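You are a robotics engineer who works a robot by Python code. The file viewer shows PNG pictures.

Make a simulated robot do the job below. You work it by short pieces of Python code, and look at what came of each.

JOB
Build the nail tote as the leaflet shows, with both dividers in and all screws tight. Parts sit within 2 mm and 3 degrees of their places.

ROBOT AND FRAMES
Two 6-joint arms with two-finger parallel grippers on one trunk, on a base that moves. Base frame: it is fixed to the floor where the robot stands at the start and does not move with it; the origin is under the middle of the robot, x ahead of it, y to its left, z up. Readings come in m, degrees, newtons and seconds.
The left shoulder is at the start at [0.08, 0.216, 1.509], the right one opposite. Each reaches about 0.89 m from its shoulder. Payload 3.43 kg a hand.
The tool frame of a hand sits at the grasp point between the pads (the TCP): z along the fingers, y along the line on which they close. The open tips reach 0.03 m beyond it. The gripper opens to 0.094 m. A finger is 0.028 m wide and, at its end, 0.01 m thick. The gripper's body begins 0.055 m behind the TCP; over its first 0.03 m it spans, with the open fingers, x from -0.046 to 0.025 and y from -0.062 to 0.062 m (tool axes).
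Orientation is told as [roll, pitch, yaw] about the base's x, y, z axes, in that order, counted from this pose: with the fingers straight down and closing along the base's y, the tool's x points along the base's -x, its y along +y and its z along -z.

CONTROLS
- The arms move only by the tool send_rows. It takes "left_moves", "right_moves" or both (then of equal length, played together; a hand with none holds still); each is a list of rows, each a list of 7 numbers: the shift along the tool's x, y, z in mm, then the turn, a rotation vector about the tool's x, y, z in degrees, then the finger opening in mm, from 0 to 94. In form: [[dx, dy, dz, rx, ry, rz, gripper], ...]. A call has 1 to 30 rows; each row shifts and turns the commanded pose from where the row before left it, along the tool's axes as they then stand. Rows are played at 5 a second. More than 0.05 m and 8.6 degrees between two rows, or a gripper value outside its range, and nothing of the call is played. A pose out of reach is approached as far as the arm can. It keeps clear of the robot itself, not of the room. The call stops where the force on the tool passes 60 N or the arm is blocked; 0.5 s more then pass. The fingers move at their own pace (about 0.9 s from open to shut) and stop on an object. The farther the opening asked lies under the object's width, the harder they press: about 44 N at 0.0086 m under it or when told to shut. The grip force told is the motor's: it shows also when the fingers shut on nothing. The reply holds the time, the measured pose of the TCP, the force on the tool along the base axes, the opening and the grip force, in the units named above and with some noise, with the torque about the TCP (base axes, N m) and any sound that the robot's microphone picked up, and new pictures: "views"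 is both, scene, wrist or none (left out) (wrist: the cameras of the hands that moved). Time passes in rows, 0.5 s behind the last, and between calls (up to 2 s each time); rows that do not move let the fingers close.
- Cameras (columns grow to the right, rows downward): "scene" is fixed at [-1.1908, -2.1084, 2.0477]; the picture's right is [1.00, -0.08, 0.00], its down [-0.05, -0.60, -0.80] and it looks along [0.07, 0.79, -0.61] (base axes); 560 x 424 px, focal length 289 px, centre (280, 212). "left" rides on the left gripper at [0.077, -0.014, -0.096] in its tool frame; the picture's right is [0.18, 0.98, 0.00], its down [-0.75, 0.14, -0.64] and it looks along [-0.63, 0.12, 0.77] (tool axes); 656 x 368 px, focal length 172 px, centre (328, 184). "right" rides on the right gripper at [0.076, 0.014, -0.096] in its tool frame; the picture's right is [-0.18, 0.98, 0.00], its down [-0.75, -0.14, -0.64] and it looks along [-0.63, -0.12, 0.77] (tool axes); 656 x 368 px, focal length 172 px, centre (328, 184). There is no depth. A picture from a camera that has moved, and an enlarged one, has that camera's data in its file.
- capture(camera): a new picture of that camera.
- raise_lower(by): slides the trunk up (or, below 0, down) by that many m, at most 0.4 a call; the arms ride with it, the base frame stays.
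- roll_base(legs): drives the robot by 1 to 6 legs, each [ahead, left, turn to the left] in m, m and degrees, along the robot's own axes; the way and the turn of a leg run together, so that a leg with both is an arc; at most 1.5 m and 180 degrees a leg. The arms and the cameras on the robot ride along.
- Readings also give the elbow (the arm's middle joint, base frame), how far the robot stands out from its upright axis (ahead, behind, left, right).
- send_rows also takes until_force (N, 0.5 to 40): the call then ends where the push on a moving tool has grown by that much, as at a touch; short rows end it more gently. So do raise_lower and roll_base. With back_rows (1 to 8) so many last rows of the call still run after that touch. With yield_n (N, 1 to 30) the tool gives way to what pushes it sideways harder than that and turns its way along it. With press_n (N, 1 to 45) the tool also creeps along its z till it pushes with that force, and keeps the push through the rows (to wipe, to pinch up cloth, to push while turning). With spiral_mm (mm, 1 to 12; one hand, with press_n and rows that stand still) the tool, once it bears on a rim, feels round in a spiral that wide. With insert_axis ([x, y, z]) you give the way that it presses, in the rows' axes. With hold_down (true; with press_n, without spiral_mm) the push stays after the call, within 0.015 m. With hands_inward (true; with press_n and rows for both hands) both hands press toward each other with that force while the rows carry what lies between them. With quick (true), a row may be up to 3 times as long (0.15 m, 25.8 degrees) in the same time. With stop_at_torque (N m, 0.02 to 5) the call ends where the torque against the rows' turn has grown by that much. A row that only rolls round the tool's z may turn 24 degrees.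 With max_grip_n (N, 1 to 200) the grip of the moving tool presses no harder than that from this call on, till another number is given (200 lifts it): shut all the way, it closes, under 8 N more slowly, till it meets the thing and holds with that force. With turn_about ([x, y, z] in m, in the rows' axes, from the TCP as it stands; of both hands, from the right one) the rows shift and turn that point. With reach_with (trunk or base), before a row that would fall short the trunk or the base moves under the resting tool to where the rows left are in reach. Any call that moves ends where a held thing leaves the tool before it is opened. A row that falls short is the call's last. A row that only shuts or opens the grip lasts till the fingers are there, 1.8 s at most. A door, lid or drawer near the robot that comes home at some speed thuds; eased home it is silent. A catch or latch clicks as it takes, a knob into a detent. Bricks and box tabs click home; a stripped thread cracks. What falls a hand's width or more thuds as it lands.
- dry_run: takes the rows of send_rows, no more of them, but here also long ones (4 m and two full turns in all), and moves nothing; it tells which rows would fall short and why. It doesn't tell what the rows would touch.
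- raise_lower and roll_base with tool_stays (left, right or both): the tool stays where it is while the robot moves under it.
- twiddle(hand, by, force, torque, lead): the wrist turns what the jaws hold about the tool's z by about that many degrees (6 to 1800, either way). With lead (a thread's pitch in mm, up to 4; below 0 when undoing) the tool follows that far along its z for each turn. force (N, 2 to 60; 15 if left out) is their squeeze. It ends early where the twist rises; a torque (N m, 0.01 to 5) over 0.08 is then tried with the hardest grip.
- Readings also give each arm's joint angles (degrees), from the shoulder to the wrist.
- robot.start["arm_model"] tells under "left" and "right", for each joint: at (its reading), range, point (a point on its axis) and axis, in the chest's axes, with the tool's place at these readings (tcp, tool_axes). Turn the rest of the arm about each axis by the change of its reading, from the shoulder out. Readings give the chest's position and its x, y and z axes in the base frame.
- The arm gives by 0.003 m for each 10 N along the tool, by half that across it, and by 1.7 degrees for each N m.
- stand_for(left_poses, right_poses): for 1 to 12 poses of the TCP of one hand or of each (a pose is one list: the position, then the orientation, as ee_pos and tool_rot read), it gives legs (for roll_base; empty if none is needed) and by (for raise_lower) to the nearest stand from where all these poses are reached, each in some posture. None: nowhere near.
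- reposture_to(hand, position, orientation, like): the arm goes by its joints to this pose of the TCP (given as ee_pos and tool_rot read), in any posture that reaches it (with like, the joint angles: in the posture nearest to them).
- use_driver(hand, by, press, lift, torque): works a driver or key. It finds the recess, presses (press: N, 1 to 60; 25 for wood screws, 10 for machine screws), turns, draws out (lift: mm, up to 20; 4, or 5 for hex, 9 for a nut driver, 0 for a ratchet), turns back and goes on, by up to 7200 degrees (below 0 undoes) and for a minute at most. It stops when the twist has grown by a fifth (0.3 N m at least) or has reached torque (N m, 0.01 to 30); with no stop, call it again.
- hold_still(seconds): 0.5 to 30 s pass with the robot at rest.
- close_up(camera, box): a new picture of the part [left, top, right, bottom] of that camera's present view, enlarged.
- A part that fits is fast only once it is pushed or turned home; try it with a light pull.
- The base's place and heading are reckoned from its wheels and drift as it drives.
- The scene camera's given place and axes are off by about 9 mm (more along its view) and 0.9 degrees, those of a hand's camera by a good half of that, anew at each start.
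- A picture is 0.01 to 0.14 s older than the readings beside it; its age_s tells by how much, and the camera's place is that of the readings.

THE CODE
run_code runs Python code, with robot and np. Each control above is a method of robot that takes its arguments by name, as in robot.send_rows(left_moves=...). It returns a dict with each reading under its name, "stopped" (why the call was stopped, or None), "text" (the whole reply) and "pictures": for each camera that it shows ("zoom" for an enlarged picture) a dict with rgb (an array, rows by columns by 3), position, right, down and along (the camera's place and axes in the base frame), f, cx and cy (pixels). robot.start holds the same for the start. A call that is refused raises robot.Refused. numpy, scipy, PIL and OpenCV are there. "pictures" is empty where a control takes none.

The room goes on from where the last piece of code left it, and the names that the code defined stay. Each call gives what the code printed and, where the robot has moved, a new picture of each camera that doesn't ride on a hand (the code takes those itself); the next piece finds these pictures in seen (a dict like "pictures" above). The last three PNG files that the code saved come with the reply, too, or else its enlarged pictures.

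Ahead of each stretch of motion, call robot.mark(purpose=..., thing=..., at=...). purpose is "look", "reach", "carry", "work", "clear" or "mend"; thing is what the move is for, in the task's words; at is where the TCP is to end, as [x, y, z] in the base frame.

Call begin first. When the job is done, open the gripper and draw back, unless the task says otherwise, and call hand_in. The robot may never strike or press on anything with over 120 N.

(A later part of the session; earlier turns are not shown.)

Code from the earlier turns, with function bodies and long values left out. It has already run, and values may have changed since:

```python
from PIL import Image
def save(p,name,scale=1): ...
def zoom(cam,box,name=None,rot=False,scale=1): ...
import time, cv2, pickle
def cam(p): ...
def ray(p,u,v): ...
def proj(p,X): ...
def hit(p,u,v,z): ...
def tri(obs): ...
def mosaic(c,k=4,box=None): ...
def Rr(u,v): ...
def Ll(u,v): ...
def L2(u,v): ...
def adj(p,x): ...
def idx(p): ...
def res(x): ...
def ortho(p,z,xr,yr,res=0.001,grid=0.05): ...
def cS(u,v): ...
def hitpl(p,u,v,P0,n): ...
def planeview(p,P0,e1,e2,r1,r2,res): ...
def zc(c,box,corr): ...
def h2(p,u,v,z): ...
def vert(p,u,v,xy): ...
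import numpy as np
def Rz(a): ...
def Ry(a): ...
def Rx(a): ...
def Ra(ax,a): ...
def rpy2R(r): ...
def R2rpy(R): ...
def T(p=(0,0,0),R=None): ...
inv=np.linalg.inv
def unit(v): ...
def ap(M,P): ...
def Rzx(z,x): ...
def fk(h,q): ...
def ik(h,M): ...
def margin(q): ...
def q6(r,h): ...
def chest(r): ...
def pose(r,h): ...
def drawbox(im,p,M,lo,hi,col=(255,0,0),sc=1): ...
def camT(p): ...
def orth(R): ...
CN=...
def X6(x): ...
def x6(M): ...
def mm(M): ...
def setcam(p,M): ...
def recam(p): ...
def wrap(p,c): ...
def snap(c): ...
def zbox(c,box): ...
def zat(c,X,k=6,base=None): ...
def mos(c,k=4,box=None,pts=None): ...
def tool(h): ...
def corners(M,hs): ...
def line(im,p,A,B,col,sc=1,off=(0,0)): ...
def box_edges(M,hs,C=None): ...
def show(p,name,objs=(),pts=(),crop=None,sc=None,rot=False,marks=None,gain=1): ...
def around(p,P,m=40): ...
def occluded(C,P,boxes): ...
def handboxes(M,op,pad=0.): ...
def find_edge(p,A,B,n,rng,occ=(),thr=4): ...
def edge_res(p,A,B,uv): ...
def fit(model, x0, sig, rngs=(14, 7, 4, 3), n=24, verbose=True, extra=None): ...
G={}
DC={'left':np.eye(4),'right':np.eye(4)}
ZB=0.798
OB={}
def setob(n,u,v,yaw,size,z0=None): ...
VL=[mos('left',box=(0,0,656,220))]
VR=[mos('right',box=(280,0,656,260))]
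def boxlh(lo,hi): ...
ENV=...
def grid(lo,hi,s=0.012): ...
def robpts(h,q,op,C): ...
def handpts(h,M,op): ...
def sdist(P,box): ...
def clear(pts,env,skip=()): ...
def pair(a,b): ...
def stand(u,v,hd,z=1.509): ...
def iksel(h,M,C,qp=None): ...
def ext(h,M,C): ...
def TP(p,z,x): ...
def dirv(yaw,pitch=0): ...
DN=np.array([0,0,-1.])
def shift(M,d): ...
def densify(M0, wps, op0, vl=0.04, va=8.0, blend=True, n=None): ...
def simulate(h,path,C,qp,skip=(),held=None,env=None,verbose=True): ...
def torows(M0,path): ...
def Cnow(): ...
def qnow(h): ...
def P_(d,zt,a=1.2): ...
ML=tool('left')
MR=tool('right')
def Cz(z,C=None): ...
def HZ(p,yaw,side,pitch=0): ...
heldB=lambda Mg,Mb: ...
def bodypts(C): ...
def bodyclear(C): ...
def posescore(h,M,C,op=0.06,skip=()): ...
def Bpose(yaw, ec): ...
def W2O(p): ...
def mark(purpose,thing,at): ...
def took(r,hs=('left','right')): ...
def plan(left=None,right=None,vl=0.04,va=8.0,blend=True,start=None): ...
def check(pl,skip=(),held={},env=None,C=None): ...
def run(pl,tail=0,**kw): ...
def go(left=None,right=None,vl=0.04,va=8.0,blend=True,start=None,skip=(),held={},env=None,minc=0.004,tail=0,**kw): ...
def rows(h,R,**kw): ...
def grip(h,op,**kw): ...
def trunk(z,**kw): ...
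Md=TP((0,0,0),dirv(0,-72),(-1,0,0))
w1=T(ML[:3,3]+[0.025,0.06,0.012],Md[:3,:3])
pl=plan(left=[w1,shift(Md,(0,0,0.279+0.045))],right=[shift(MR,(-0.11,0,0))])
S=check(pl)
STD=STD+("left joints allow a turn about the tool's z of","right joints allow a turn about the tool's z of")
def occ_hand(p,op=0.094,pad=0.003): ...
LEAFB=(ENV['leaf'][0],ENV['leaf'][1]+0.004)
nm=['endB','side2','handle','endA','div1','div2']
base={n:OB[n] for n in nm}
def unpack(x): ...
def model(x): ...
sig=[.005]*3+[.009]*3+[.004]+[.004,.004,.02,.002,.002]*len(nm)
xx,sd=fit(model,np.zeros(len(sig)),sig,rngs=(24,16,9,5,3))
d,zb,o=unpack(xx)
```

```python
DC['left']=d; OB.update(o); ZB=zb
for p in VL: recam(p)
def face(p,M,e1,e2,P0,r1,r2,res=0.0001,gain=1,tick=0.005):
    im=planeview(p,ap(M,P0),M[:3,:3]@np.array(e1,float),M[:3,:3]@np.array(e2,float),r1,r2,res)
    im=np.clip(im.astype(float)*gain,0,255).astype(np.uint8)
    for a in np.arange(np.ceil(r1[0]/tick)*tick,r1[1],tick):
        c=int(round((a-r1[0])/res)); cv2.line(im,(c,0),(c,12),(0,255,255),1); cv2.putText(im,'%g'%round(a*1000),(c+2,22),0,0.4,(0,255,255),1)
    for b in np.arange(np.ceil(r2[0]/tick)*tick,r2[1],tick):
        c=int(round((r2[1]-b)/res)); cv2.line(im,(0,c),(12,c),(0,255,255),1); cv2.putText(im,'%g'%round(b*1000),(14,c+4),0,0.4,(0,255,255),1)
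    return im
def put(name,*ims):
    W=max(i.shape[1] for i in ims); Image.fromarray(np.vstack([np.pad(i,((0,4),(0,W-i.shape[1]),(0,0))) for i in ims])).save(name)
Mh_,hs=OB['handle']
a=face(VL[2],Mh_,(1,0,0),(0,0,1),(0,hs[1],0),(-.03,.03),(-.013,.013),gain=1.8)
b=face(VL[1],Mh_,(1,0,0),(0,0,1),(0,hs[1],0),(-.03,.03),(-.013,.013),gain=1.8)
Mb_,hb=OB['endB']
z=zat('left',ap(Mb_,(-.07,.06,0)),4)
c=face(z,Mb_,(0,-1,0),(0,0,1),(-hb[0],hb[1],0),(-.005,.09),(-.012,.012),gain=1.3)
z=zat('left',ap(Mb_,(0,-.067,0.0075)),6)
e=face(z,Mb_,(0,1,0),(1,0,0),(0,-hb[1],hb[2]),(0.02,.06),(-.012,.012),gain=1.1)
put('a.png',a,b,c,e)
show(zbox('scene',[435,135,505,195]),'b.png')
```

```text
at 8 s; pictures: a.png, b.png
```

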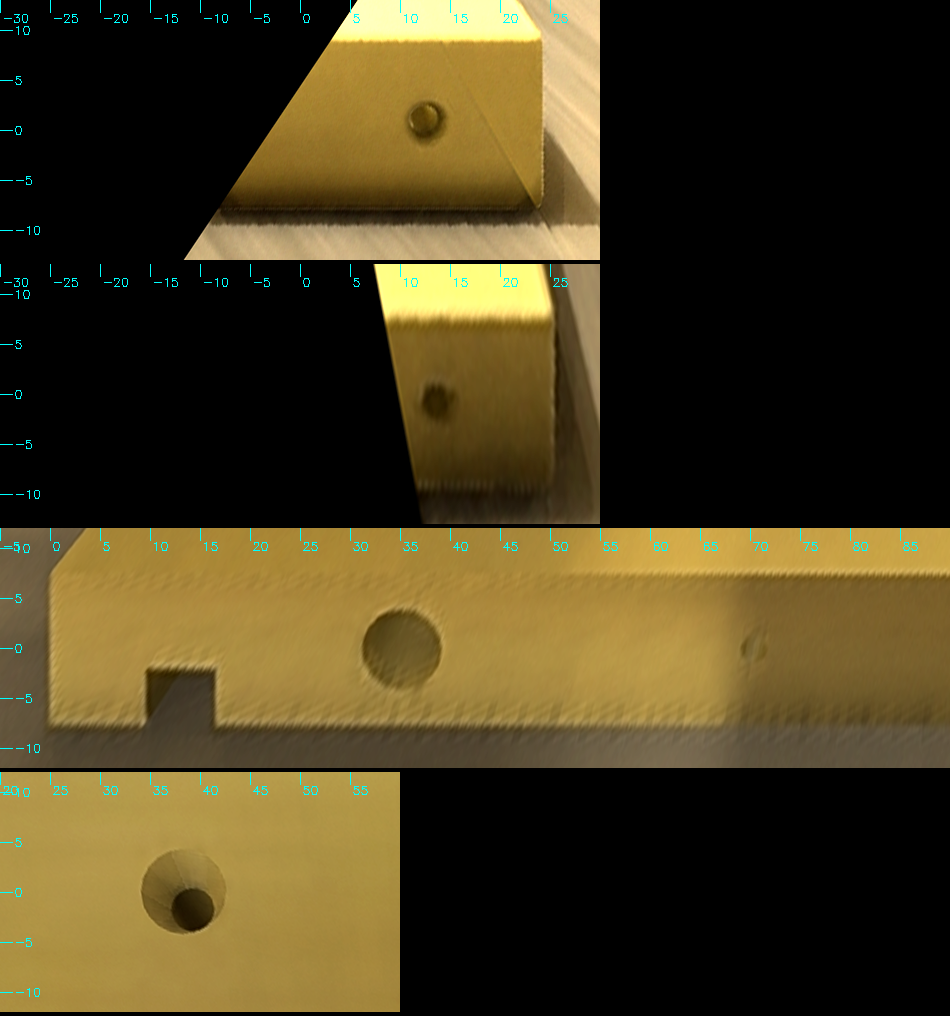

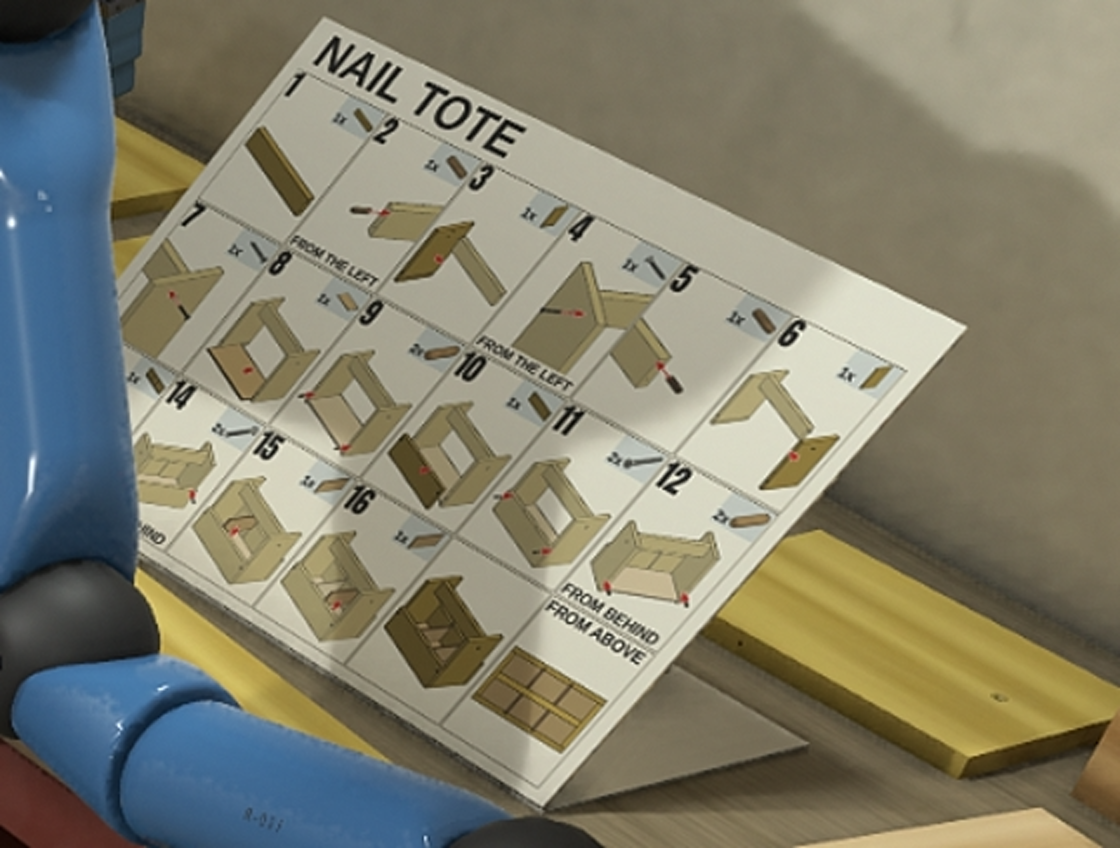

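```python
open('fit2.py','w').write('''
def fit(model,x0,sig,rngs=(14,7,4,3),n=24,verbose=True,extra=None,its=4,px=0.5):
    x0=np.array(x0,float); x=x0.copy(); sig=np.array(sig,float)
    for rng in rngs:
        E=model(x); obs=[find_edge(p,A,B,max(4,int(n*min(1,np.linalg.norm(B-A)/0.1))),rng,oc) for p,A,B,oc in E]
        use=[i for i,o in enumerate(obs) if len(o)]
        def f(xx):
            E=model(xx); return np.concatenate([edge_res(E[i][0],E[i][1],E[i][2],obs[i]) for i in use])
        for it in range(its):
            r=f(x)
            if it%2==0: J=np.stack([(f(x+np.eye(len(x))[k]*sig[k]*1e-3)-r)/1e-3 for k in range(len(x))],1)
            s=max(0.6,rng/(3+it)); w=1/(1+(r/s)**2)/px**2; y=(x-x0)/sig
            H=J.T@(J*w[:,None])+np.eye(len(x)); g=J.T@(w*r)+y
            if extra:
                e=extra(x); Je=np.stack([(extra(x+np.eye(len(x))[k]*sig[k]*1e-3)-e)/1e-3 for k in range(len(x))],1); H=H+Je.T@Je; g=g+Je.T@e
            x=x-np.linalg.solve(H,g)*sig
    r=f(x); sd=np.sqrt(np.diag(np.linalg.inv(H)))*sig; E=model(x)
    if verbose: print('fit n',len(r),'median px %.2f'%np.median(np.abs(r)),'inliers %.2f'%np.mean(np.abs(r)<1.2))
    G['marks']={}
    for (p,A,B,oc),o in zip(E,obs): G['marks'].setdefault(id(p),[]).extend(list(o))
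    return x,sd
def moved(p,M):
    q=p.setdefault('_q',{}); q.update({k:p[k] for k in('rgb','f','cx','cy')}); return setcam(q,M)
''')
exec(open('fit2.py').read())
base={n:OB[n] for n in nm}
for n,s in dict(endB=(.14,.21),side2=(.09,.3),handle=(.05,.27),endA=(.14,.21),div1=(.064,.149),div2=(.064,.149)).items(): base[n]=(base[n][0],np.r_[np.array(s)/2,base[n][1][2]])
EL={(i,n):[e for e in box_edges(*base[n],p['position']) if e[0][2]>0 or e[1][2]>0] for i,p in enumerate(VL) for n in nm}
NP=7+5*len(nm)
def model(x):
    d,zb,o=unpack(x); E=[]
    for i,p in enumerate(VL):
        q=moved(p,p['WO']@camT(p['raw'])@X6(x[NP+6*i:NP+6*i+6])@d)
        for n,(M,hs) in o.items():
            for a,b in EL[i,n]: E.append((q,ap(M,np.sign(a)*hs),ap(M,np.sign(b)*hs),p['occ']))
    return E
for sv in (1e-6,0.0008):
    sig=[.005]*3+[.009]*3+[.004]+[.004,.004,.02,.0003,.0003]*len(nm)+([sv]*3+[sv*2]*3)*len(VL)
    x0=np.zeros(len(sig)); x0[:6]=x6(DC['left'])
    xx,sd=fit(model,x0,sig,rngs=(12,6,4,3))
    d,zb,o=unpack(xx); print(mm(d),np.round(sd[:7]*1000,2),zb)
    for i in range(3): print('view',mm(X6(xx[NP+6*i:NP+6*i+6])))
    for n in nm: print(n,mm(o[n][0]),o[n][1]*2000)
```

```text
fit n 591 median px 0.13 inliers 0.96
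[ 2.49  4.29 -6.83  0.24  0.15 -0.23] [1.47 1.33 0.99 0.22 0.68 0.52 1.62] 0.807095264642021
view [-0.  0. -0. -0.  0.  0.]
view [-0. -0. -0.  0. -0. -0.]
view [ 0.  0.  0. -0.  0.  0.]
endB [ 503.3  1089.14  814.6     0.      0.      0.58] [139.5495 209.9837  15.    ]
side2 [431.02 783.99 814.6    0.     0.    -0.29] [ 89.5182 299.4087  15.    ]
handle [540.93 668.55 816.1    0.     0.     9.69] [ 49.1164 268.919   18.    ]
endA [482.63 382.14 814.6    0.     0.     2.39] [139.976  210.8764  15.    ]
div1 [ 331.32 1084.36  810.1     0.      0.     22.42] [ 63.5506 149.8114   6.    ]
div2 [305.34 877.29 810.1    0.     0.    -0.16] [ 63.6482 149.0174   6.    ]
fit n 585 median px 0.08 inliers 0.97
[ 0.63 -1.19 -0.6  -0.11  0.16 -0.15] [1.59 2.34 2.16 1.23 2.05 1.74 2.82] 0.799198365227278
view [ 1.12 -0.54  0.33 -0.17 -0.14 -0.03]
view [-1.34  0.02 -1.04  0.04  0.11  0.08]
view [ 0.21  0.46  0.71  0.13  0.03 -0.05]
endB [ 507.74 1087.99  806.7     0.      0.      0.55] [140.2664 210.584   15.    ]
side2 [434.68 782.5  806.7    0.     0.    -0.4 ] [ 89.9987 299.7205  15.    ]
handle [545.07 666.63 808.2    0.     0.     9.67] [ 49.4872 269.7799  18.    ]
endA [486.   379.6  806.7    0.     0.     1.97] [140.0126 211.7128  15.    ]
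div1 [ 335.49 1081.61  802.2     0.      0.     22.45] [ 63.6105 148.7336   6.    ]
div2 [309.13 874.99 802.2    0.     0.    -0.25] [ 63.5299 148.9916   6.    ]
at 8 s; pictures: none, as the robot has not moved
```

```python
DC['left']=d; OB.update(o); ZB=0.7995
for p in VL: recam(p)
G['log']=[]
_took=took
def took(r,hs=('left','right')):
    _took(r,hs)
    if 'left_ee_pos' in r and 'right_ee_pos' in r:
        G['log'].append({h:(pose(r,h),snap(h)['toolO'],chest(r)@fk(h,q6(r,h))[3]) for h in('left','right')})
    return r
MB0=OB['endB'][0]; MB1=Bpose(-52,(0.418,1.264)); MB1[2,3]=MB0[2,3]
Md=T((0.508,1.076,0.8145+0.032),Md[:3,:3])
mark('reach','end panel',Md)
go(left=[shift(Md,(0,0,0.008))],vl=0.025)
go(left=[shift(Md,(0,0,-0.008))],vl=0.004,until_force=5,minc=0)
print(G['last'].keys())
```

```text
left 3 rows; margin 5.6 (0, array([  22.,   24.,  103.,    3., -109.,   -8.])) max step 3 ext 0.496 clear (0.0236, ('fing', 'b2'), 2) end q [  21.   23.  100.    3. -105.   -7.]
   arms apart (0.3152, ('upper', 'upper'), 0)
t 8.6 stopped: None | chest z 1.2285
   left tcp [ 508.8 1076.5  853.6] F [ 0.4 -0.2 -0.5] Tq [-0.01  0.01 -0.02] w 94.3 g 0.1 q [  21.   23.  100.    2. -105.   -7.]
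left 5 rows; margin 10.7 (0, array([  21.,   23.,   99.,    3., -104.,   -7.])) max step 1 ext 0.502 clear (0.0076, ('fing', 'b2'), 4) end q [  21.   22.   98.    3. -102.   -7.]
   arms apart (0.3152, ('upper', 'upper'), 0)
t 9.9 stopped: stopped in row 4 (left hand): the force on the tool changed by as much as was asked; the commanded pose now lies on the row's line, as far along as the tool got | chest z 1.2284
   left tcp [ 509.  1076.6  848.3] F [0.2 0.3 0.3] Tq [ 0.   -0.03  0.  ] w 94.3 g 0.1 q [  21.   22.   99.    2. -104.   -7.]
   > stopped in row 4 (left hand): the force on the tool changed by as much as was asked; the commanded pose now lies on the row's line, as far along as the tool got
dict_keys(['stopped', 'text', 't', 'left_ee_pos', 'left_tool_rot', 'left_force', 'left_wrist_torque', 'left_grip_width', 'left_grip_force', 'left_joint angles', 'left_elbow', 'right_ee_pos', 'right_tool_rot', 'right_force', 'right_wrist_torque', 'right_grip_width', 'right_grip_force', 'right_joint angles', 'right_elbow', "left joints allow a turn about the tool's z of", 'trunk travel left (down, up)', 'robot x, y, heading', 'stands out', 'chest position', 'chest axes', 'stopped in row 4 (left hand)', 'pictures'])
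at 10 s; pictures: scene
```

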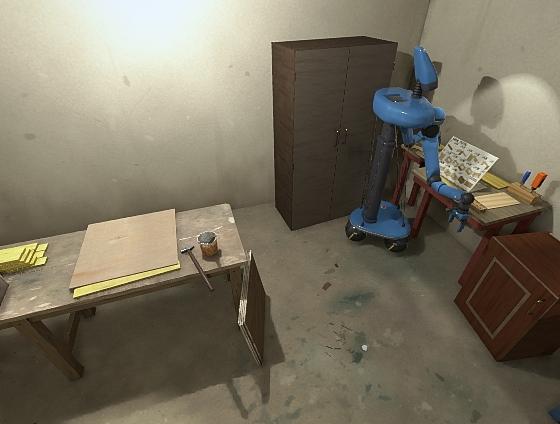

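```python
p=mos('left',box=(0,0,656,180)); p['occ']=occ_hand(p)+[LEAFB]; VL.append(p); G['touchview']=p
Mt=tool('left')
drag=[T(MB0[:3,3]+(MB1[:3,3]-MB0[:3,3])*t,Rz(37.5*t)@MB0[:3,:3])@inv(MB0)@Mt for t in(0,.25,.5,.75,1)]
pl=plan(left=drag[1:],vl=0.014,va=5,blend=False); check(pl)
M0,P=pl; P['left']=[(Mt,94)]*3+P['left']
mark('carry','end panel',drag[-1])
ax=Mt[:3,:3].T@DN
try:
    run(pl,press_n=12,insert_axis=[float(a) for a in ax])
except robot.Refused as e: print('refused',e)
p=mos('left',box=(0,0,656,180)); p['occ']=occ_hand(p)+[LEAFB]
show(p,'a.png',[(MB1,OB['endB'][1]),'bench2','side2'],crop=(0,0,2624,900))
```

```text
left 9 rows; margin 10.9 (8, array([  28.,   24.,   97.,   -7., -104.,   20.])) max step 3 ext 0.506 clear (0.0174, ('fing', 'b2'), 0) end q [  28.   24.   97.   -7. -104.   20.]
   arms apart (0.3152, ('upper', 'upper'), 0)
t 12.8 stopped: None | chest z 1.2297
   left tcp [ 490.5 1171.4  848.5] F [ 1.  -5.7 13.7] Tq [ 0.06  0.22 -0.02] w 93.5 g 0.1 q [  28.   24.   97.   -7. -104.   20.]
at 13 s; pictures: scene, a.png
```

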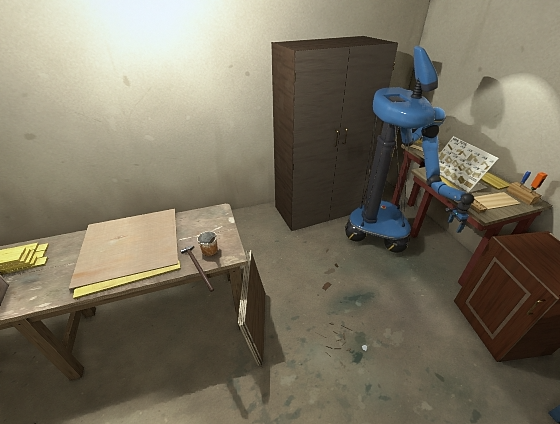

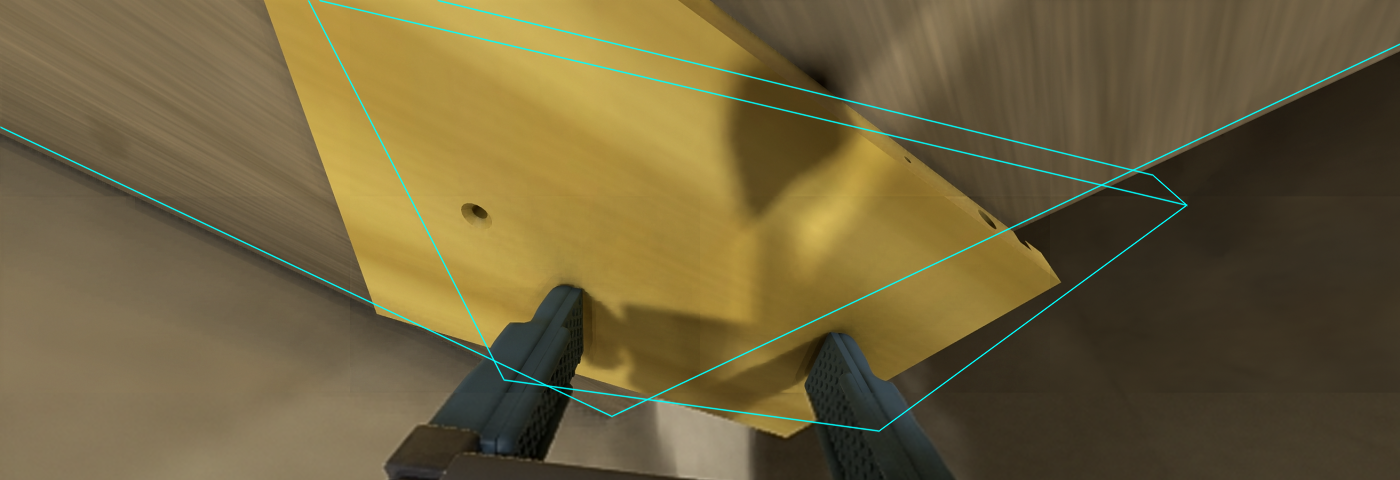

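```python
def fit_flat(n,views,M=None,rngs=(20,10,5,3),sig=(.01,.01,.05,.001),commit=True,top=True):
    M0_,hs=OB[n]; M0_=M0_ if M is None else M
    EL=[[e for e in box_edges(M0_,hs,p['position']) if (not top) or max(ap(M0_,e[0])[2],ap(M0_,e[1])[2])>M0_[2,3]] for p in views]
    f=lambda x:T(M0_[:3,3]+[x[0],x[1],x[3]],Rz(np.degrees(x[2]))@M0_[:3,:3])
    def model(x):
        Mx=f(x); return [(p,ap(Mx,a),ap(Mx,b),p.get('occ',())) for p,el in zip(views,EL) for a,b in el]
    x,sd=fit(model,np.zeros(4),sig,rngs); Mx=f(x); print(n,mm(Mx),'moved',np.round(x*[1000,1000,57.3,1000],2),'sd',np.round(sd*[1000,1000,57.3,1000],2))
    if commit: OB[n]=(Mx,hs)
    return Mx
k=2624/1400
c1=hit(p,1060*k,282*k,0.8145); c2=hit(p,377*k,314*k,0.8145); c3=hit(p,787*k,437*k,0.8145); print(c1,c2,c3)
yaw=np.degrees(np.arctan2(*(c2-c3)[1::-1])); print(yaw)
Mg_=T(np.r_[((c1+c2)/2)[:2],0.807],Rz(yaw+90))
MBn=fit_flat('endB',[p],Mg_); print(corners(*OB['endB'])[::2,:2])
VD=[p]
show(p,'a.png',['endB','bench2'],crop=(0,0,2624,900))
```

```text
[0.3887 1.2326 0.8145] [0.5951 1.0853 0.8145] [0.5201 1.2833 0.8145]
-69.24110307879795
fit n 61 median px 0.25 inliers 0.98
endB [ 491.25 1158.98  807.36    0.      0.     20.66] moved [-0.65  0.01 -0.1   0.36] sd [0.02 0.02 0.02 0.03]
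[[0.4628 1.0357]
 [0.3885 1.2328]
 [0.594  1.0852]
 [0.5197 1.2822]]
at 13 s; pictures: a.png
```

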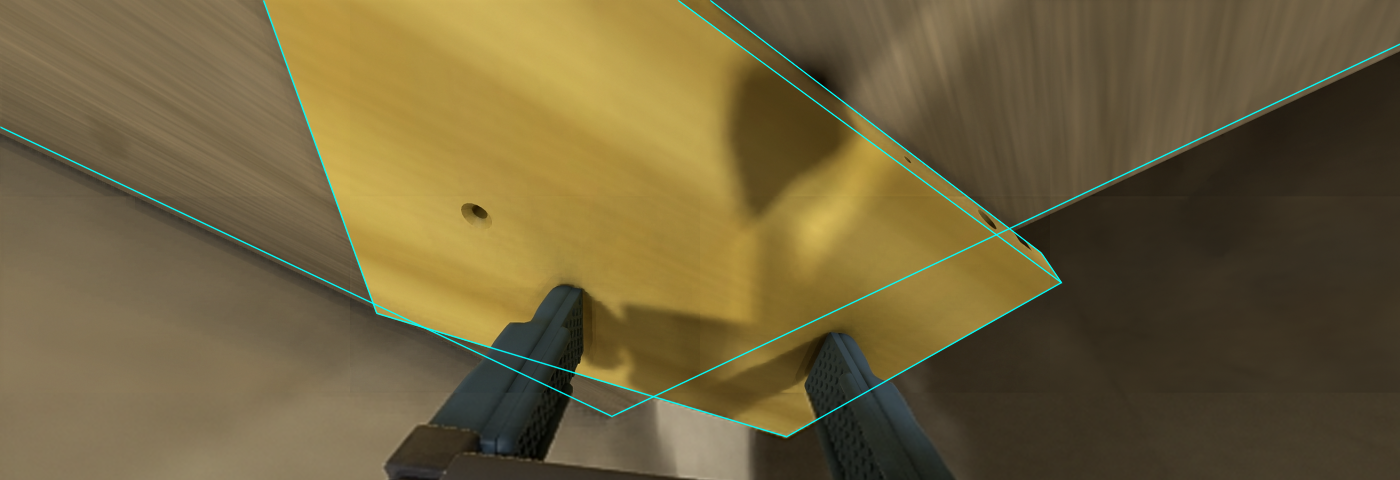

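```python
Mt=tool('left'); MBn=OB['endB'][0]
drag=[T(MBn[:3,3]+(MB1[:3,3]-MBn[:3,3])*t*[1,1,0],Rz(18*t)@MBn[:3,:3])@inv(MBn)@Mt for t in(0,.5,1)]
pl=plan(left=drag[1:],vl=0.007,va=3.5,blend=False); check(pl)
ax=Mt[:3,:3].T@DN
run(pl,press_n=15,insert_axis=[float(a) for a in ax])
p=mos('left',box=(0,0,656,180)); p['occ']=occ_hand(p)+[LEAFB]; VD.append(p)
show(p,'a.png',[(MB1,OB['endB'][1]),'bench2'],crop=(0,0,2624,900))
```

```text
left 7 rows; margin 9.1 (6, array([  29.,   24.,   96.,  -12., -106.,   35.])) max step 3 ext 0.509 clear (0.0176, ('fing', 'b2'), 0) end q [  29.   24.   96.  -12. -106.   35.]
   arms apart (0.3152, ('upper', 'upper'), 0)
t 14.5 stopped: None | chest z 1.2297
   left tcp [ 478.7 1193.3  848.1] F [ 2.8 -4.1 14.8] Tq [-0.03  0.16  0.01] w 94.0 g 0.1 q [  28.   24.   96.  -12. -106.   35.]
at 15 s; pictures: scene, a.png
```

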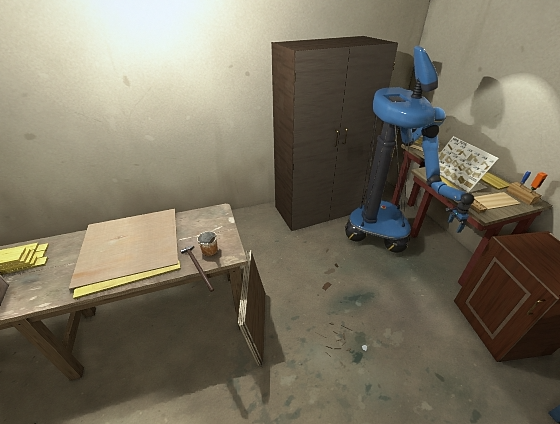

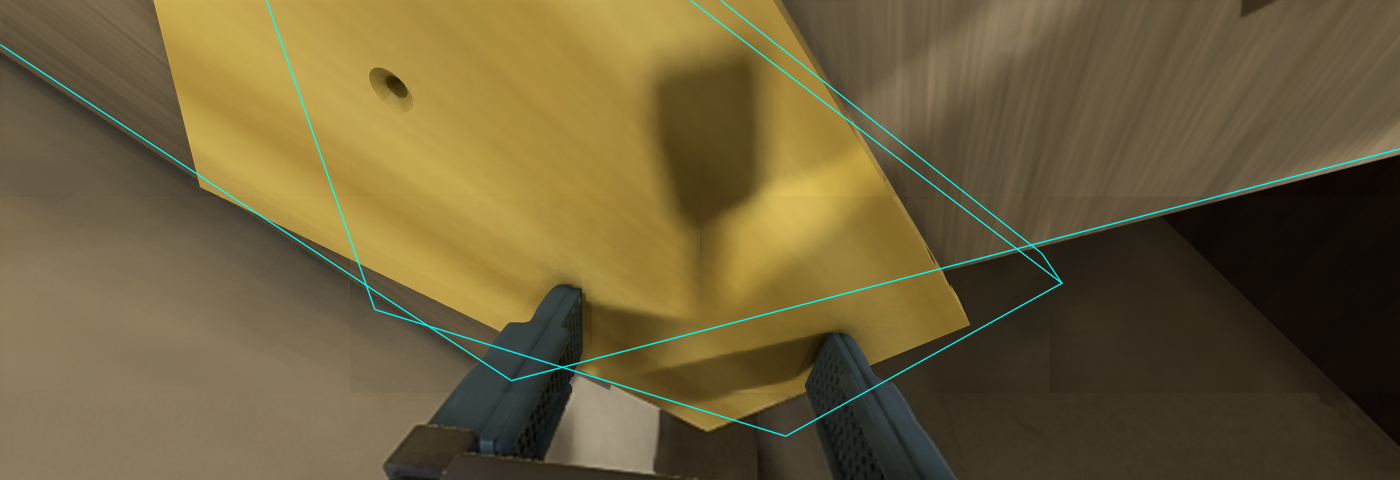

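```python
fit_flat('endB',[p],rngs=(30,15,6,3)); print(corners(*OB['endB'])[::2,:2])
show(p,'a.png',['endB','bench2'],crop=(0,0,2624,900))
for l in G['log']:
    print([mm(inv(l['right'][1])@l['right'][k]) for k in(0,2)],mm(l['right'][1]))
```

```text
fit n 47 median px 0.21 inliers 0.94
endB [ 490.12 1159.94  808.05    0.      0.     22.02] moved [-1.13  0.95  1.36  0.69] sd [0.03 0.09 0.03 0.04]
[[0.4646 1.036 ]
 [0.3856 1.2313]
 [0.5946 1.0886]
 [0.5157 1.2838]]
[array([-2.38, -0.87, -0.08, -0.12, -0.06,  0.07]), array([-0.79, -0.68,  0.34, -0.02, -0.05,  0.07])] [ 133.02 -727.23  776.23    0.11 -179.94    0.03]
[array([-0.7 ,  0.09, -0.19, -0.08, -0.07,  0.05]), array([-0.41, -0.48,  0.59,  0.01, -0.06,  0.05])] [ 133.4  -727.6   776.31    0.09 -179.93   -0.03]
[array([-1.25, -0.76, -1.22, -0.12,  0.08,  0.1 ]), array([-1.7 , -0.72, -1.26, -0.02,  0.04,  0.1 ])] [ 132.75 -727.44  774.68   -0.15  179.92    0.12]
[array([-1.24, -0.79, -1.21, -0.12,  0.08,  0.11]), array([-1.6 , -0.76, -1.31, -0.02,  0.04,  0.1 ])] [ 132.97 -727.42  774.59   -0.17  179.92    0.13]
at 15 s; pictures: a.png
```

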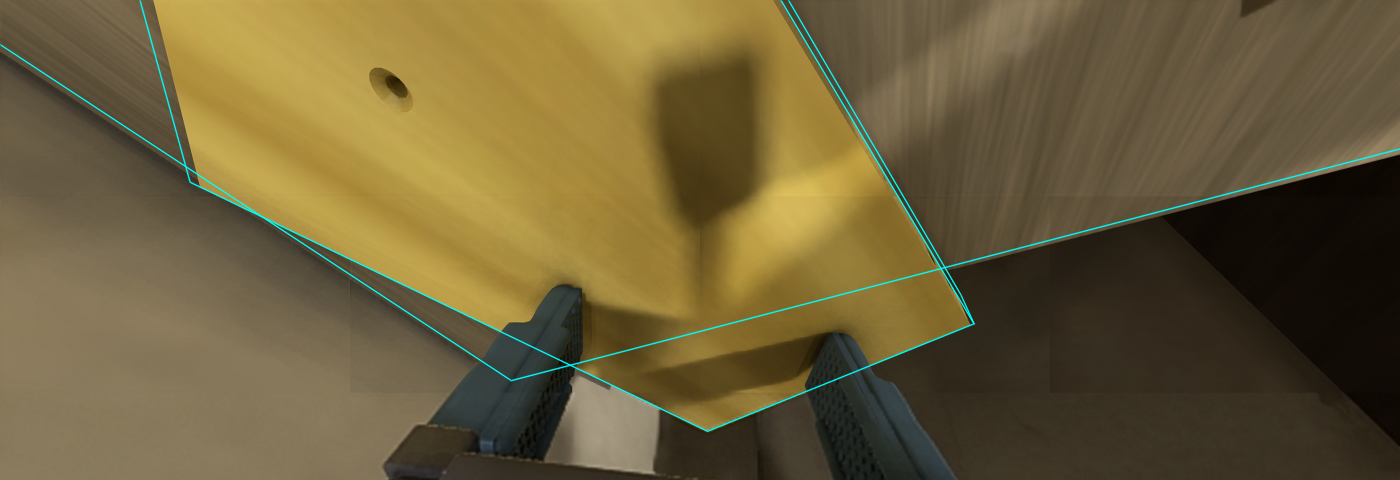

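```python
OB['endB']=(OB['endB'][0],np.array([.07,.105,.0075])); MBn=fit_flat('endB',[p],MBn,rngs=(12,6,3)); MBn[2,3]=ZB+0.0075
ec=ap(MBn,(0,0.105,0)); yb=np.degrees(np.arctan2(MBn[1,0],MBn[0,0]))-90; print(ec,yb)
ENV['b2']=boxlh((0.241,0.757,0.70),(0.619,1.215,ZB)); ENV['b1']=boxlh((0,0,0.70),(0.617,0.757,ZB))
Mt=tool('left')
for zt in (1.23,1.21,1.19):
 for yp,yl in((-54,-58),(-56,-60),(-58,-60)):
    print('-----',zt,yp,yl); C=Cz(zt)
    Mg=HZ(ec+0.005*dirv(yp),yp,-1); Mf=HZ((0.412,1.254,Mg[2,3]),yl,1)
    p2=densify(shift(Mt,(0,0,0.02)),[(HZ((0.41,1.30,0.87),yp+5,-1,-25),50),Mg@T((0,0,-0.046)),Mg],94)
    s=simulate('left',p2,C,qnow('left'),env={**ENV,'B':(MBn,OB['endB'][1])},skip=[('fing','B')])
    if s is None: continue
    Mu=HZ((0.40,1.27,0.92),-52,-1)
    p3=densify(Mg,[shift(Mg,(-.005,0,0.03)),Mu@T(R=Rz(50)),Mu@T(R=Rz(125)),shift(Mf,(0,0,0.02))@T(R=Rz(-6)),Mf,Mf@T((0,0,-.043))],0)
    s3=simulate('left',p3[1:],C,s['q'],held=heldB(Mg,MBn),skip=[('held','b2')])
    Bf=Mf@inv(Mg)@MBn; print(corners(Bf,OB['endB'][1])[::2,:2].round(3).tolist(),Bf[:2,3])
```

```text
fit n 60 median px 0.26 inliers 0.97
endB [ 490.56 1161.49  807.44    0.      0.     22.  ] moved [-0.69  2.51  1.34  0.08] sd [0.03 0.02 0.02 0.03]
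[0.4512 1.2588 0.807 ] -68.00000733641987
----- 1.23 -54 -58
left row 13 out of reach 0.688
----- 1.23 -56 -60
left row 12 out of reach 0.689
----- 1.23 -58 -60
left row 12 out of reach 0.695
----- 1.21 -54 -58
left 15 rows; margin 3.6 (0, array([  31.,   26.,  101.,   -8., -111.,   32.])) max step 18 ext 0.676 clear (0.0073, ('fing', 'b2'), 14) end q [  62.   37.   34.   85. -103.  -19.]
left 25 rows; margin -29.9 (24, array([  70.,   39.,   31.,   81., -114., -202.])) max step 18 ext 0.675 clear (0.0128, ('fing', 'b2'), 22) end q [  70.   39.   31.   81. -114. -202.]
[[0.609, 1.163], [0.458, 1.309], [0.512, 1.062], [0.361, 1.208]] [0.4849 1.1853]
----- 1.21 -56 -60
left 15 rows; margin 3.5 (0, array([  31.,   26.,  101.,   -8., -111.,   32.])) max step 21 ext 0.682 clear (0.007, ('fing', 'b2'), 14) end q [  62.   40.   29.   84. -105.  -22.]
left 25 rows; margin -34.5 (24, array([  69.,   43.,   23.,   78., -114., -206.])) max step 21 ext 0.681 clear (0.0128, ('fing', 'b2'), 22) end q [  69.   43.   23.   78. -114. -206.]
[[0.602, 1.149], [0.462, 1.305], [0.498, 1.055], [0.357, 1.211]] [0.4798 1.1803]
----- 1.21 -58 -60
left row 13 out of reach 0.687
----- 1.19 -54 -58
left 15 rows; margin 0.6 (0, array([  31.,   28.,  103.,   -8., -114.,   32.])) max step 14 ext 0.664 clear (0.0073, ('fing', 'b2'), 14) end q [  62.   34.   43.   87. -104.  -13.]
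left 25 rows; margin -22.8 (24, array([  70.,   36.,   41.,   84., -115., -195.])) max step 14 ext 0.663 clear (0.0128, ('fing', 'b2'), 22) end q [  70.   36.   41.   84. -115. -195.]
[[0.609, 1.163], [0.458, 1.309], [0.512, 1.062], [0.361, 1.208]] [0.4849 1.1853]
----- 1.19 -56 -60
left 15 rows; margin 0.5 (0, array([  31.,   28.,  103.,   -8., -114.,   32.])) max step 16 ext 0.670 clear (0.007, ('fing', 'b2'), 14) end q [  62.   37.   39.   86. -105.  -15.]
left 25 rows; margin -25.4 (24, array([  69.,   38.,   36.,   82., -116., -197.])) max step 16 ext 0.669 clear (0.0128, ('fing', 'b2'), 22) end q [  69.   38.   36.   82. -116. -197.]
[[0.602, 1.149], [0.462, 1.305], [0.498, 1.055], [0.357, 1.211]] [0.4798 1.1803]
----- 1.19 -58 -60
left 15 rows; margin 0.5 (0, array([  31.,   28.,  103.,   -8., -114.,   32.])) max step 18 ext 0.676 clear (0.0067, ('fing', 'b2'), 14) end q [  62.   39.   35.   85. -107.  -17.]
left 25 rows; margin -25.4 (24, array([  69.,   38.,   36.,   82., -116., -197.])) max step 18 ext 0.669 clear (0.0128, ('fing', 'b2'), 22) end q [  69.   38.   36.   82. -116. -197.]
[[0.598, 1.142], [0.463, 1.303], [0.491, 1.052], [0.356, 1.213]] [0.477  1.1779]
at 15 s; pictures: none, as the robot has not moved
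```

```python
yp=-53.5
Mg=HZ(ec+0.005*dirv(yp),yp,-1)
mark('reach','end panel',Mg)
go(left=[shift(Mt,(-0.003,0.003,0.025)),(HZ((0.415,1.295,0.885),yp+5,-1,-25),60),(shift(Mg@T((0,0,-0.048)),(0,0,0.025)),44)],env={**ENV,'B':(MBn,OB['endB'][1])},minc=-0.001)
trunk(G['r']['chest position'][2]-0.025)
p=mos('left',box=(0,0,656,230)); p['occ']=occ_hand(p,.044)+[LEAFB]; VD.append(p)
show(p,'a.png',['endB','bench2','side2','div1'],crop=(0,0,2624,1000))
```

```text
left 14 rows; margin 6.2 (1, array([  33.,   24.,  101.,   -4., -109.,   32.])) max step 16 ext 0.680 clear (0.0091, ('fing', 'B'), 13) end q [  67.   42.   26.   83. -107.  -23.]
   arms apart (0.3152, ('upper', 'upper'), 0)
t 18.3 stopped: None | chest z 1.2286
   left tcp [ 422.7 1295.5  822.9] F [ 0.7 -0.4 -0.5] Tq [ 0.02 -0.01 -0.03] w 43.9 g 0.0 q [  68.   42.   23.   82. -106.  -26.]
t 19.3 stopped: None | chest z 1.204
   left tcp [ 422.9 1295.5  798.3] F [-0.1  0.1  0.2] Tq [ 0.02  0.01 -0.01] w 43.9 g 0.0 q [  68.   42.   23.   82. -106.  -25.]
   right tcp [-164.7   77.9  752.3] F [0.4 0.1 0. ] Tq [-0.01  0.01 -0.03] w 94.0 g 0.0 q [  84.   27.   80.    0. -107.  -84.]
at 19 s; pictures: scene, a.png
```

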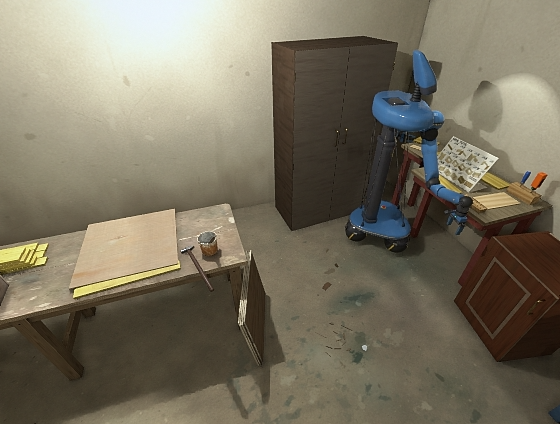

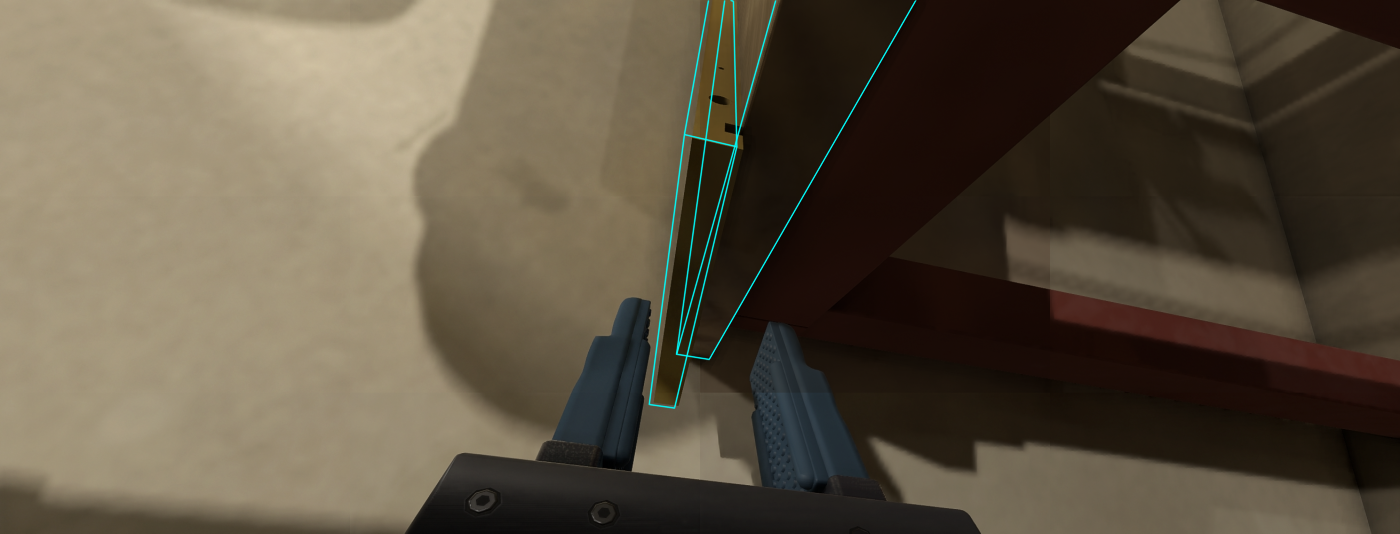

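```python
SZ=dict(endB=(.14,.21,.015),side2=(.09,.3,.015),handle=(.05,.27,.018),endA=(.14,.21,.015),div1=(.064,.149,.006),div2=(.064,.149,.006))
def BA(views,objs,h,sv=(0.0007,0.0012),rngs=(16,8,4,3),zsig=0.003):
    # objs: list of (M,hs,view indices,kind) ; flat objects on the bench
    EL=[{i:[e for e in box_edges(M,hs,views[i]['position']) if e[0][2]>0 or e[1][2]>0] for i in vi} for M,hs,vi in objs]
    no=len(objs); NP=7+3*no
    def ob(x,j):
        M,hs,vi=objs[j]; a=x[7+3*j:10+3*j]; return T(M[:3,3]+[a[0],a[1],x[6]],Rz(np.degrees(a[2]))@M[:3,:3])
    def model(x):
        d=X6(x[:6]); Q=[moved(p,p['WO']@camT(p['raw'])@X6(x[NP+6*i:NP+6*i+6])@d) for i,p in enumerate(views)]; E=[]
        for j in range(no):
            M=ob(x,j)
            for i,el in EL[j].items(): E+=[(Q[i],ap(M,a),ap(M,b),views[i]['occ']) for a,b in el]
        return E
    sig=[.004]*3+[.007]*3+[zsig]+[.004,.004,.02]*no+([sv[0]]*3+[sv[1]]*3)*len(views)
    x0=np.zeros(len(sig)); x0[:6]=x6(DC[h]); xx,sd=fit(model,x0,sig,rngs); model(xx)
    print('DC',mm(X6(xx[:6])),'sd',np.round(sd[:6]*np.r_[[1000]*3,[57.3]*3],2),'dz %.2f +- %.2f'%(xx[6]*1000,sd[6]*1000))
    for i in range(len(views)): print('  view',i,mm(X6(xx[NP+6*i:NP+6*i+6])))
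    return X6(xx[:6]),xx[6],[ob(xx,j) for j in range(no)]
def flat(n,M=None): M=(OB[n][0] if M is None else M).copy(); M[2,3]=ZB+SZ[n][2]/2; return M,np.array(SZ[n])/2
views=VL+VD[1:]
objs=[flat('endB',MB0)+([0,1,2,3],),flat('endB',MBn)+([4,5],),flat('side2')+([0,2,3],),flat('handle')+([0,1,2],),flat('endA')+([0],),flat('div1')+([0],)]
d,dz,Ms=BA(views,objs,'left')
for M in Ms: print(mm(M))
for i,f in((5,'a.png'),(4,'b.png')):
    q=views[i]['_q']; Mtool=camT(q)@inv(d)@inv(CN['left'])
    show(q,f,[(Ms[1],objs[1][1])]+handboxes(Mtool,[.094,.0439][i-4])[1:3],crop=(900,0,1900,1000) if i==5 else (200,0,2000,1000),marks=G['marks'][id(q)])
```

```text
fit n 739 median px 0.10 inliers 0.98
DC [-2.09 -1.06 -0.7  -0.08  0.18 -0.09] sd [0.81 1.02 0.88 0.04 0.05 0.04] dz 0.57 +- 0.71
  view 0 [ 0.43 -0.43  0.15 -0.19 -0.02  0.02]
  view 1 [-0.36 -0.26 -0.58  0.02  0.    0.01]
  view 2 [ 0.68  0.57  0.62  0.07 -0.04 -0.09]
  view 3 [-0.54  0.01  0.15  0.05  0.1   0.02]
  view 4 [-0.13 -0.06 -0.14  0.05  0.01  0.03]
  view 5 [-0.15  0.18 -0.2  -0.   -0.05  0.01]
[ 507.94 1085.63  807.57    0.      0.      0.49]
[ 492.88 1160.11  807.57    0.      0.     21.95]
[434.52 780.5  807.57   0.     0.    -0.49]
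[544.57 664.72 809.07   0.     0.     9.62]
[481.85 377.9  807.57   0.     0.     1.84]
[ 335.49 1080.42  803.07    0.      0.     22.4 ]
at 19 s; pictures: a.png, b.png
```

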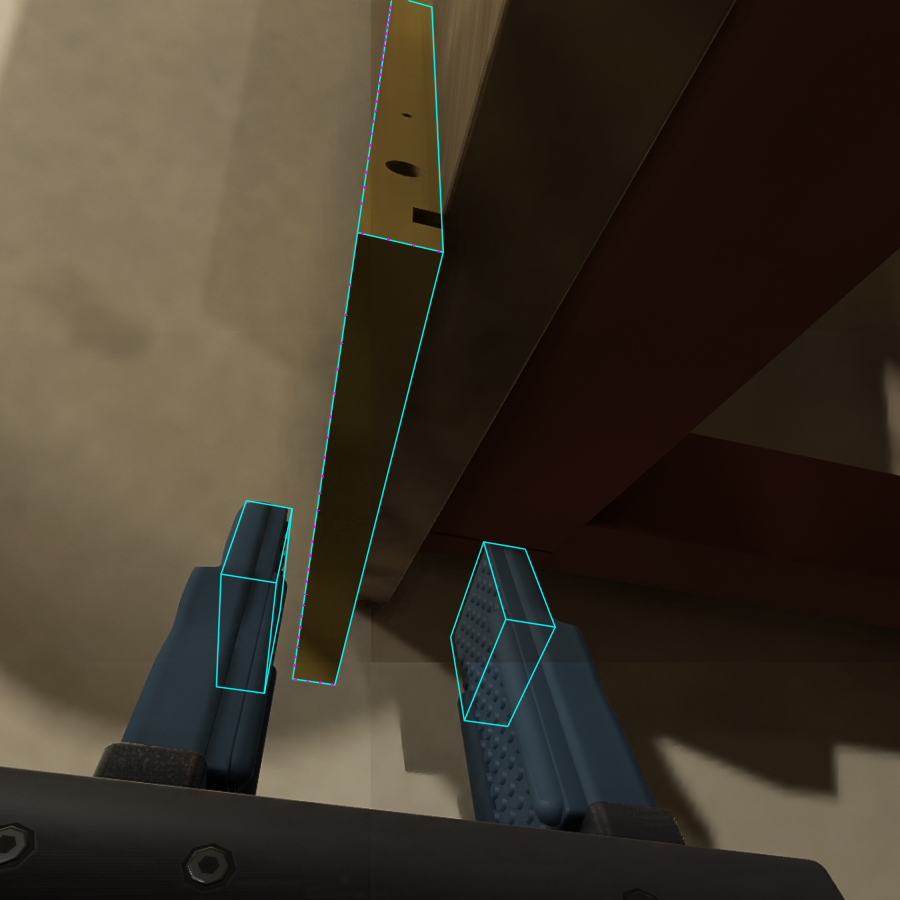

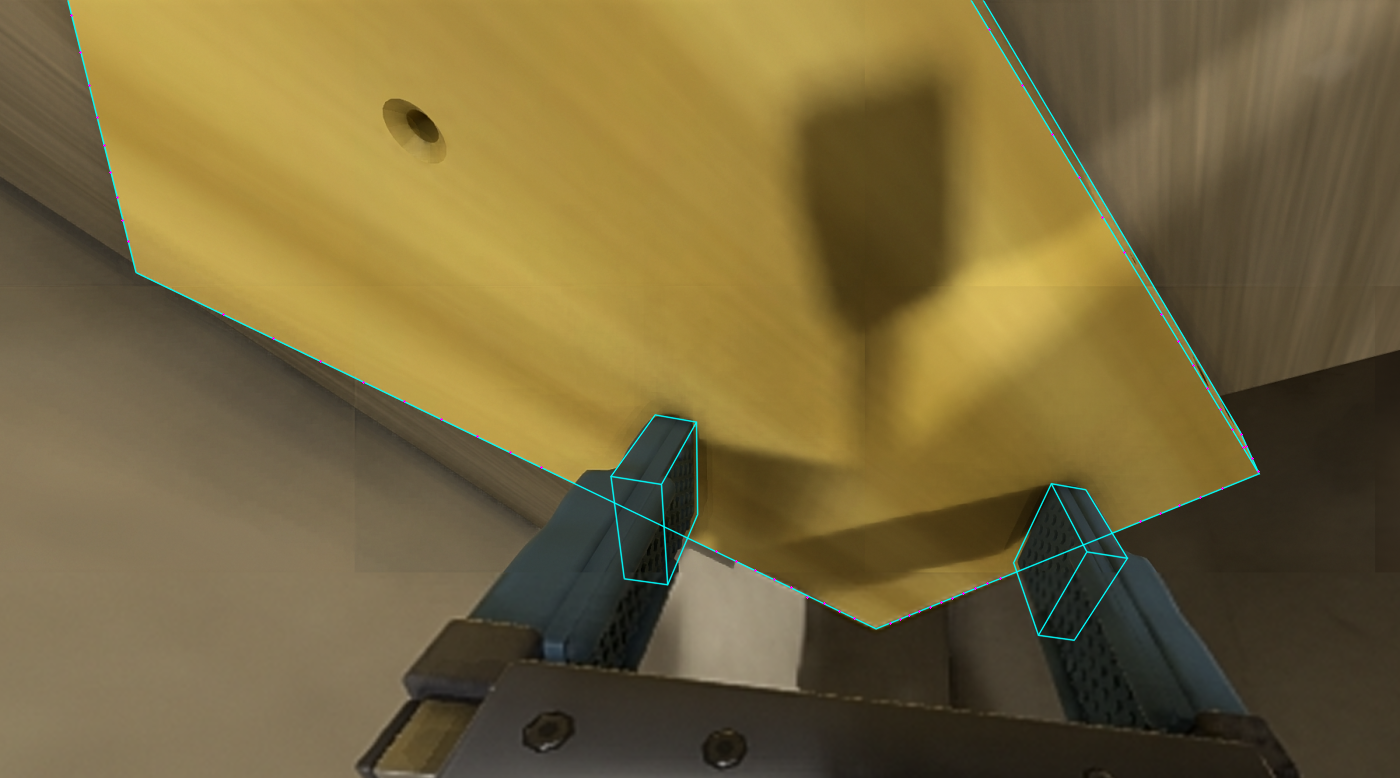

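```python
DC['left']=d; ZB=0.800
for n,M in zip(['endB','side2','handle','endA','div1'],Ms[1:]): OB[n]=flat(n,M)
OB['div2']=flat('div2',shift(OB['div2'][0],(0,-.001,0)))
ENV['b2']=boxlh((0.241,0.757,0.70),(0.619,1.214,ZB)); ENV['b1']=boxlh((0,0,0.70),(0.617,0.757,ZB))
MBn=OB['endB'][0]; ec=ap(MBn,(0,0.105,0))
Mg=HZ(ec+0.005*dirv(yp),yp,-1); print(mm(inv(tool('left'))@Mg))
go(left=[shift(Mg@T((0,0,-.03)),(0,0,0)),Mg],vl=0.02,env={**ENV,'B':OB['endB']})
print(mm(inv(tool('left'))@Mg))
grip('left',0)
p=mos('left',box=(160,0,490,230)); p['occ']=occ_hand(p,.015)
show(p,'a.png',['endB'],crop=(800,0,1900,1000))
```

```text
[-1.79 -9.14 53.87 -0.05  0.32 -0.02]
left 4 rows; margin 8.6 (0, array([  67.,   40.,   28.,   83., -106.,  -23.])) max step 6 ext 0.678 clear (0.007, ('fing', 'b2'), 3) end q [  62.   35.   39.   86. -103.  -16.]
   arms apart (0.3152, ('upper', 'upper'), 0)
t 20.4 stopped: None | chest z 1.204
   left tcp [ 457.6 1252.7  806.4] F [ 0.  -0.3 -0.8] Tq [ 0.02  0.06 -0.03] w 43.9 g 0.0 q [  62.   36.   38.   86. -102.  -17.]
[ 0.33 -1.09 -1.17  0.    0.03  0.14]
t 21.6 stopped: None | chest z 1.204
   left tcp [ 457.  1253.6  807.7] F [0.6 1.  3.1] Tq [ 0.02 -0.01 -0.02] w 19.1 g 44.2 q [  62.   36.   38.   86. -102.  -17.]
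   > left_mean force: [-0.06, 0.57, 1.22]
   > right_mean force: [-0.03, -0.03, -0.31]
at 22 s; pictures: scene, a.png
```

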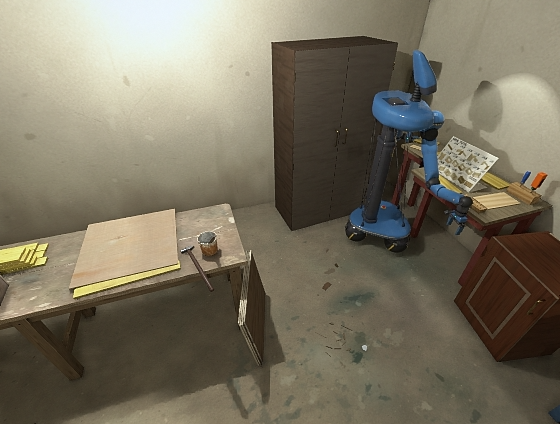

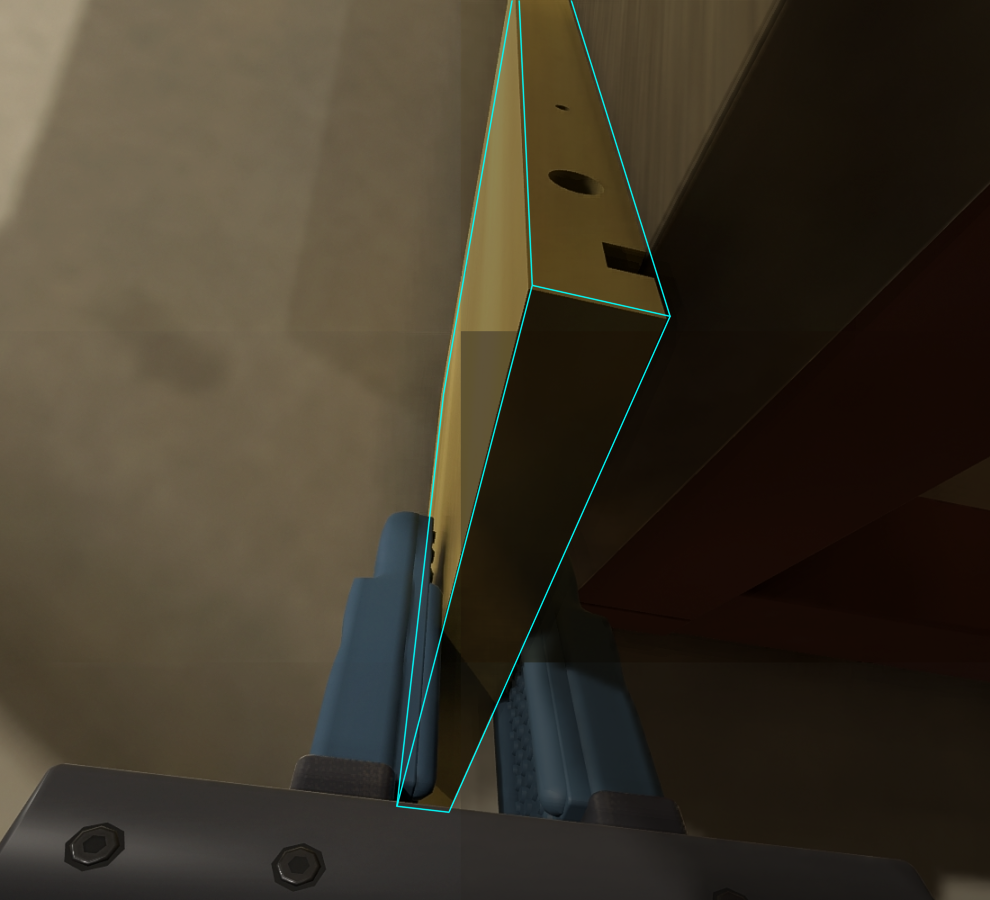

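```python
Mt=tool('left')
z=zat('left',ap(Mt,(0.01,0,0)),4); show(z,'a.png',gain=2.2)
z=zat('right',ap(tool('right'),(0.0,-0.047,0)),4); show(z,'b.png',gain=1.2)
z=zat('right',ap(tool('right'),(0.0,0.047,0)),4); show(z,'c.png',gain=1.2)
```

```text
at 22 s; pictures: a.png, b.png, c.png
```

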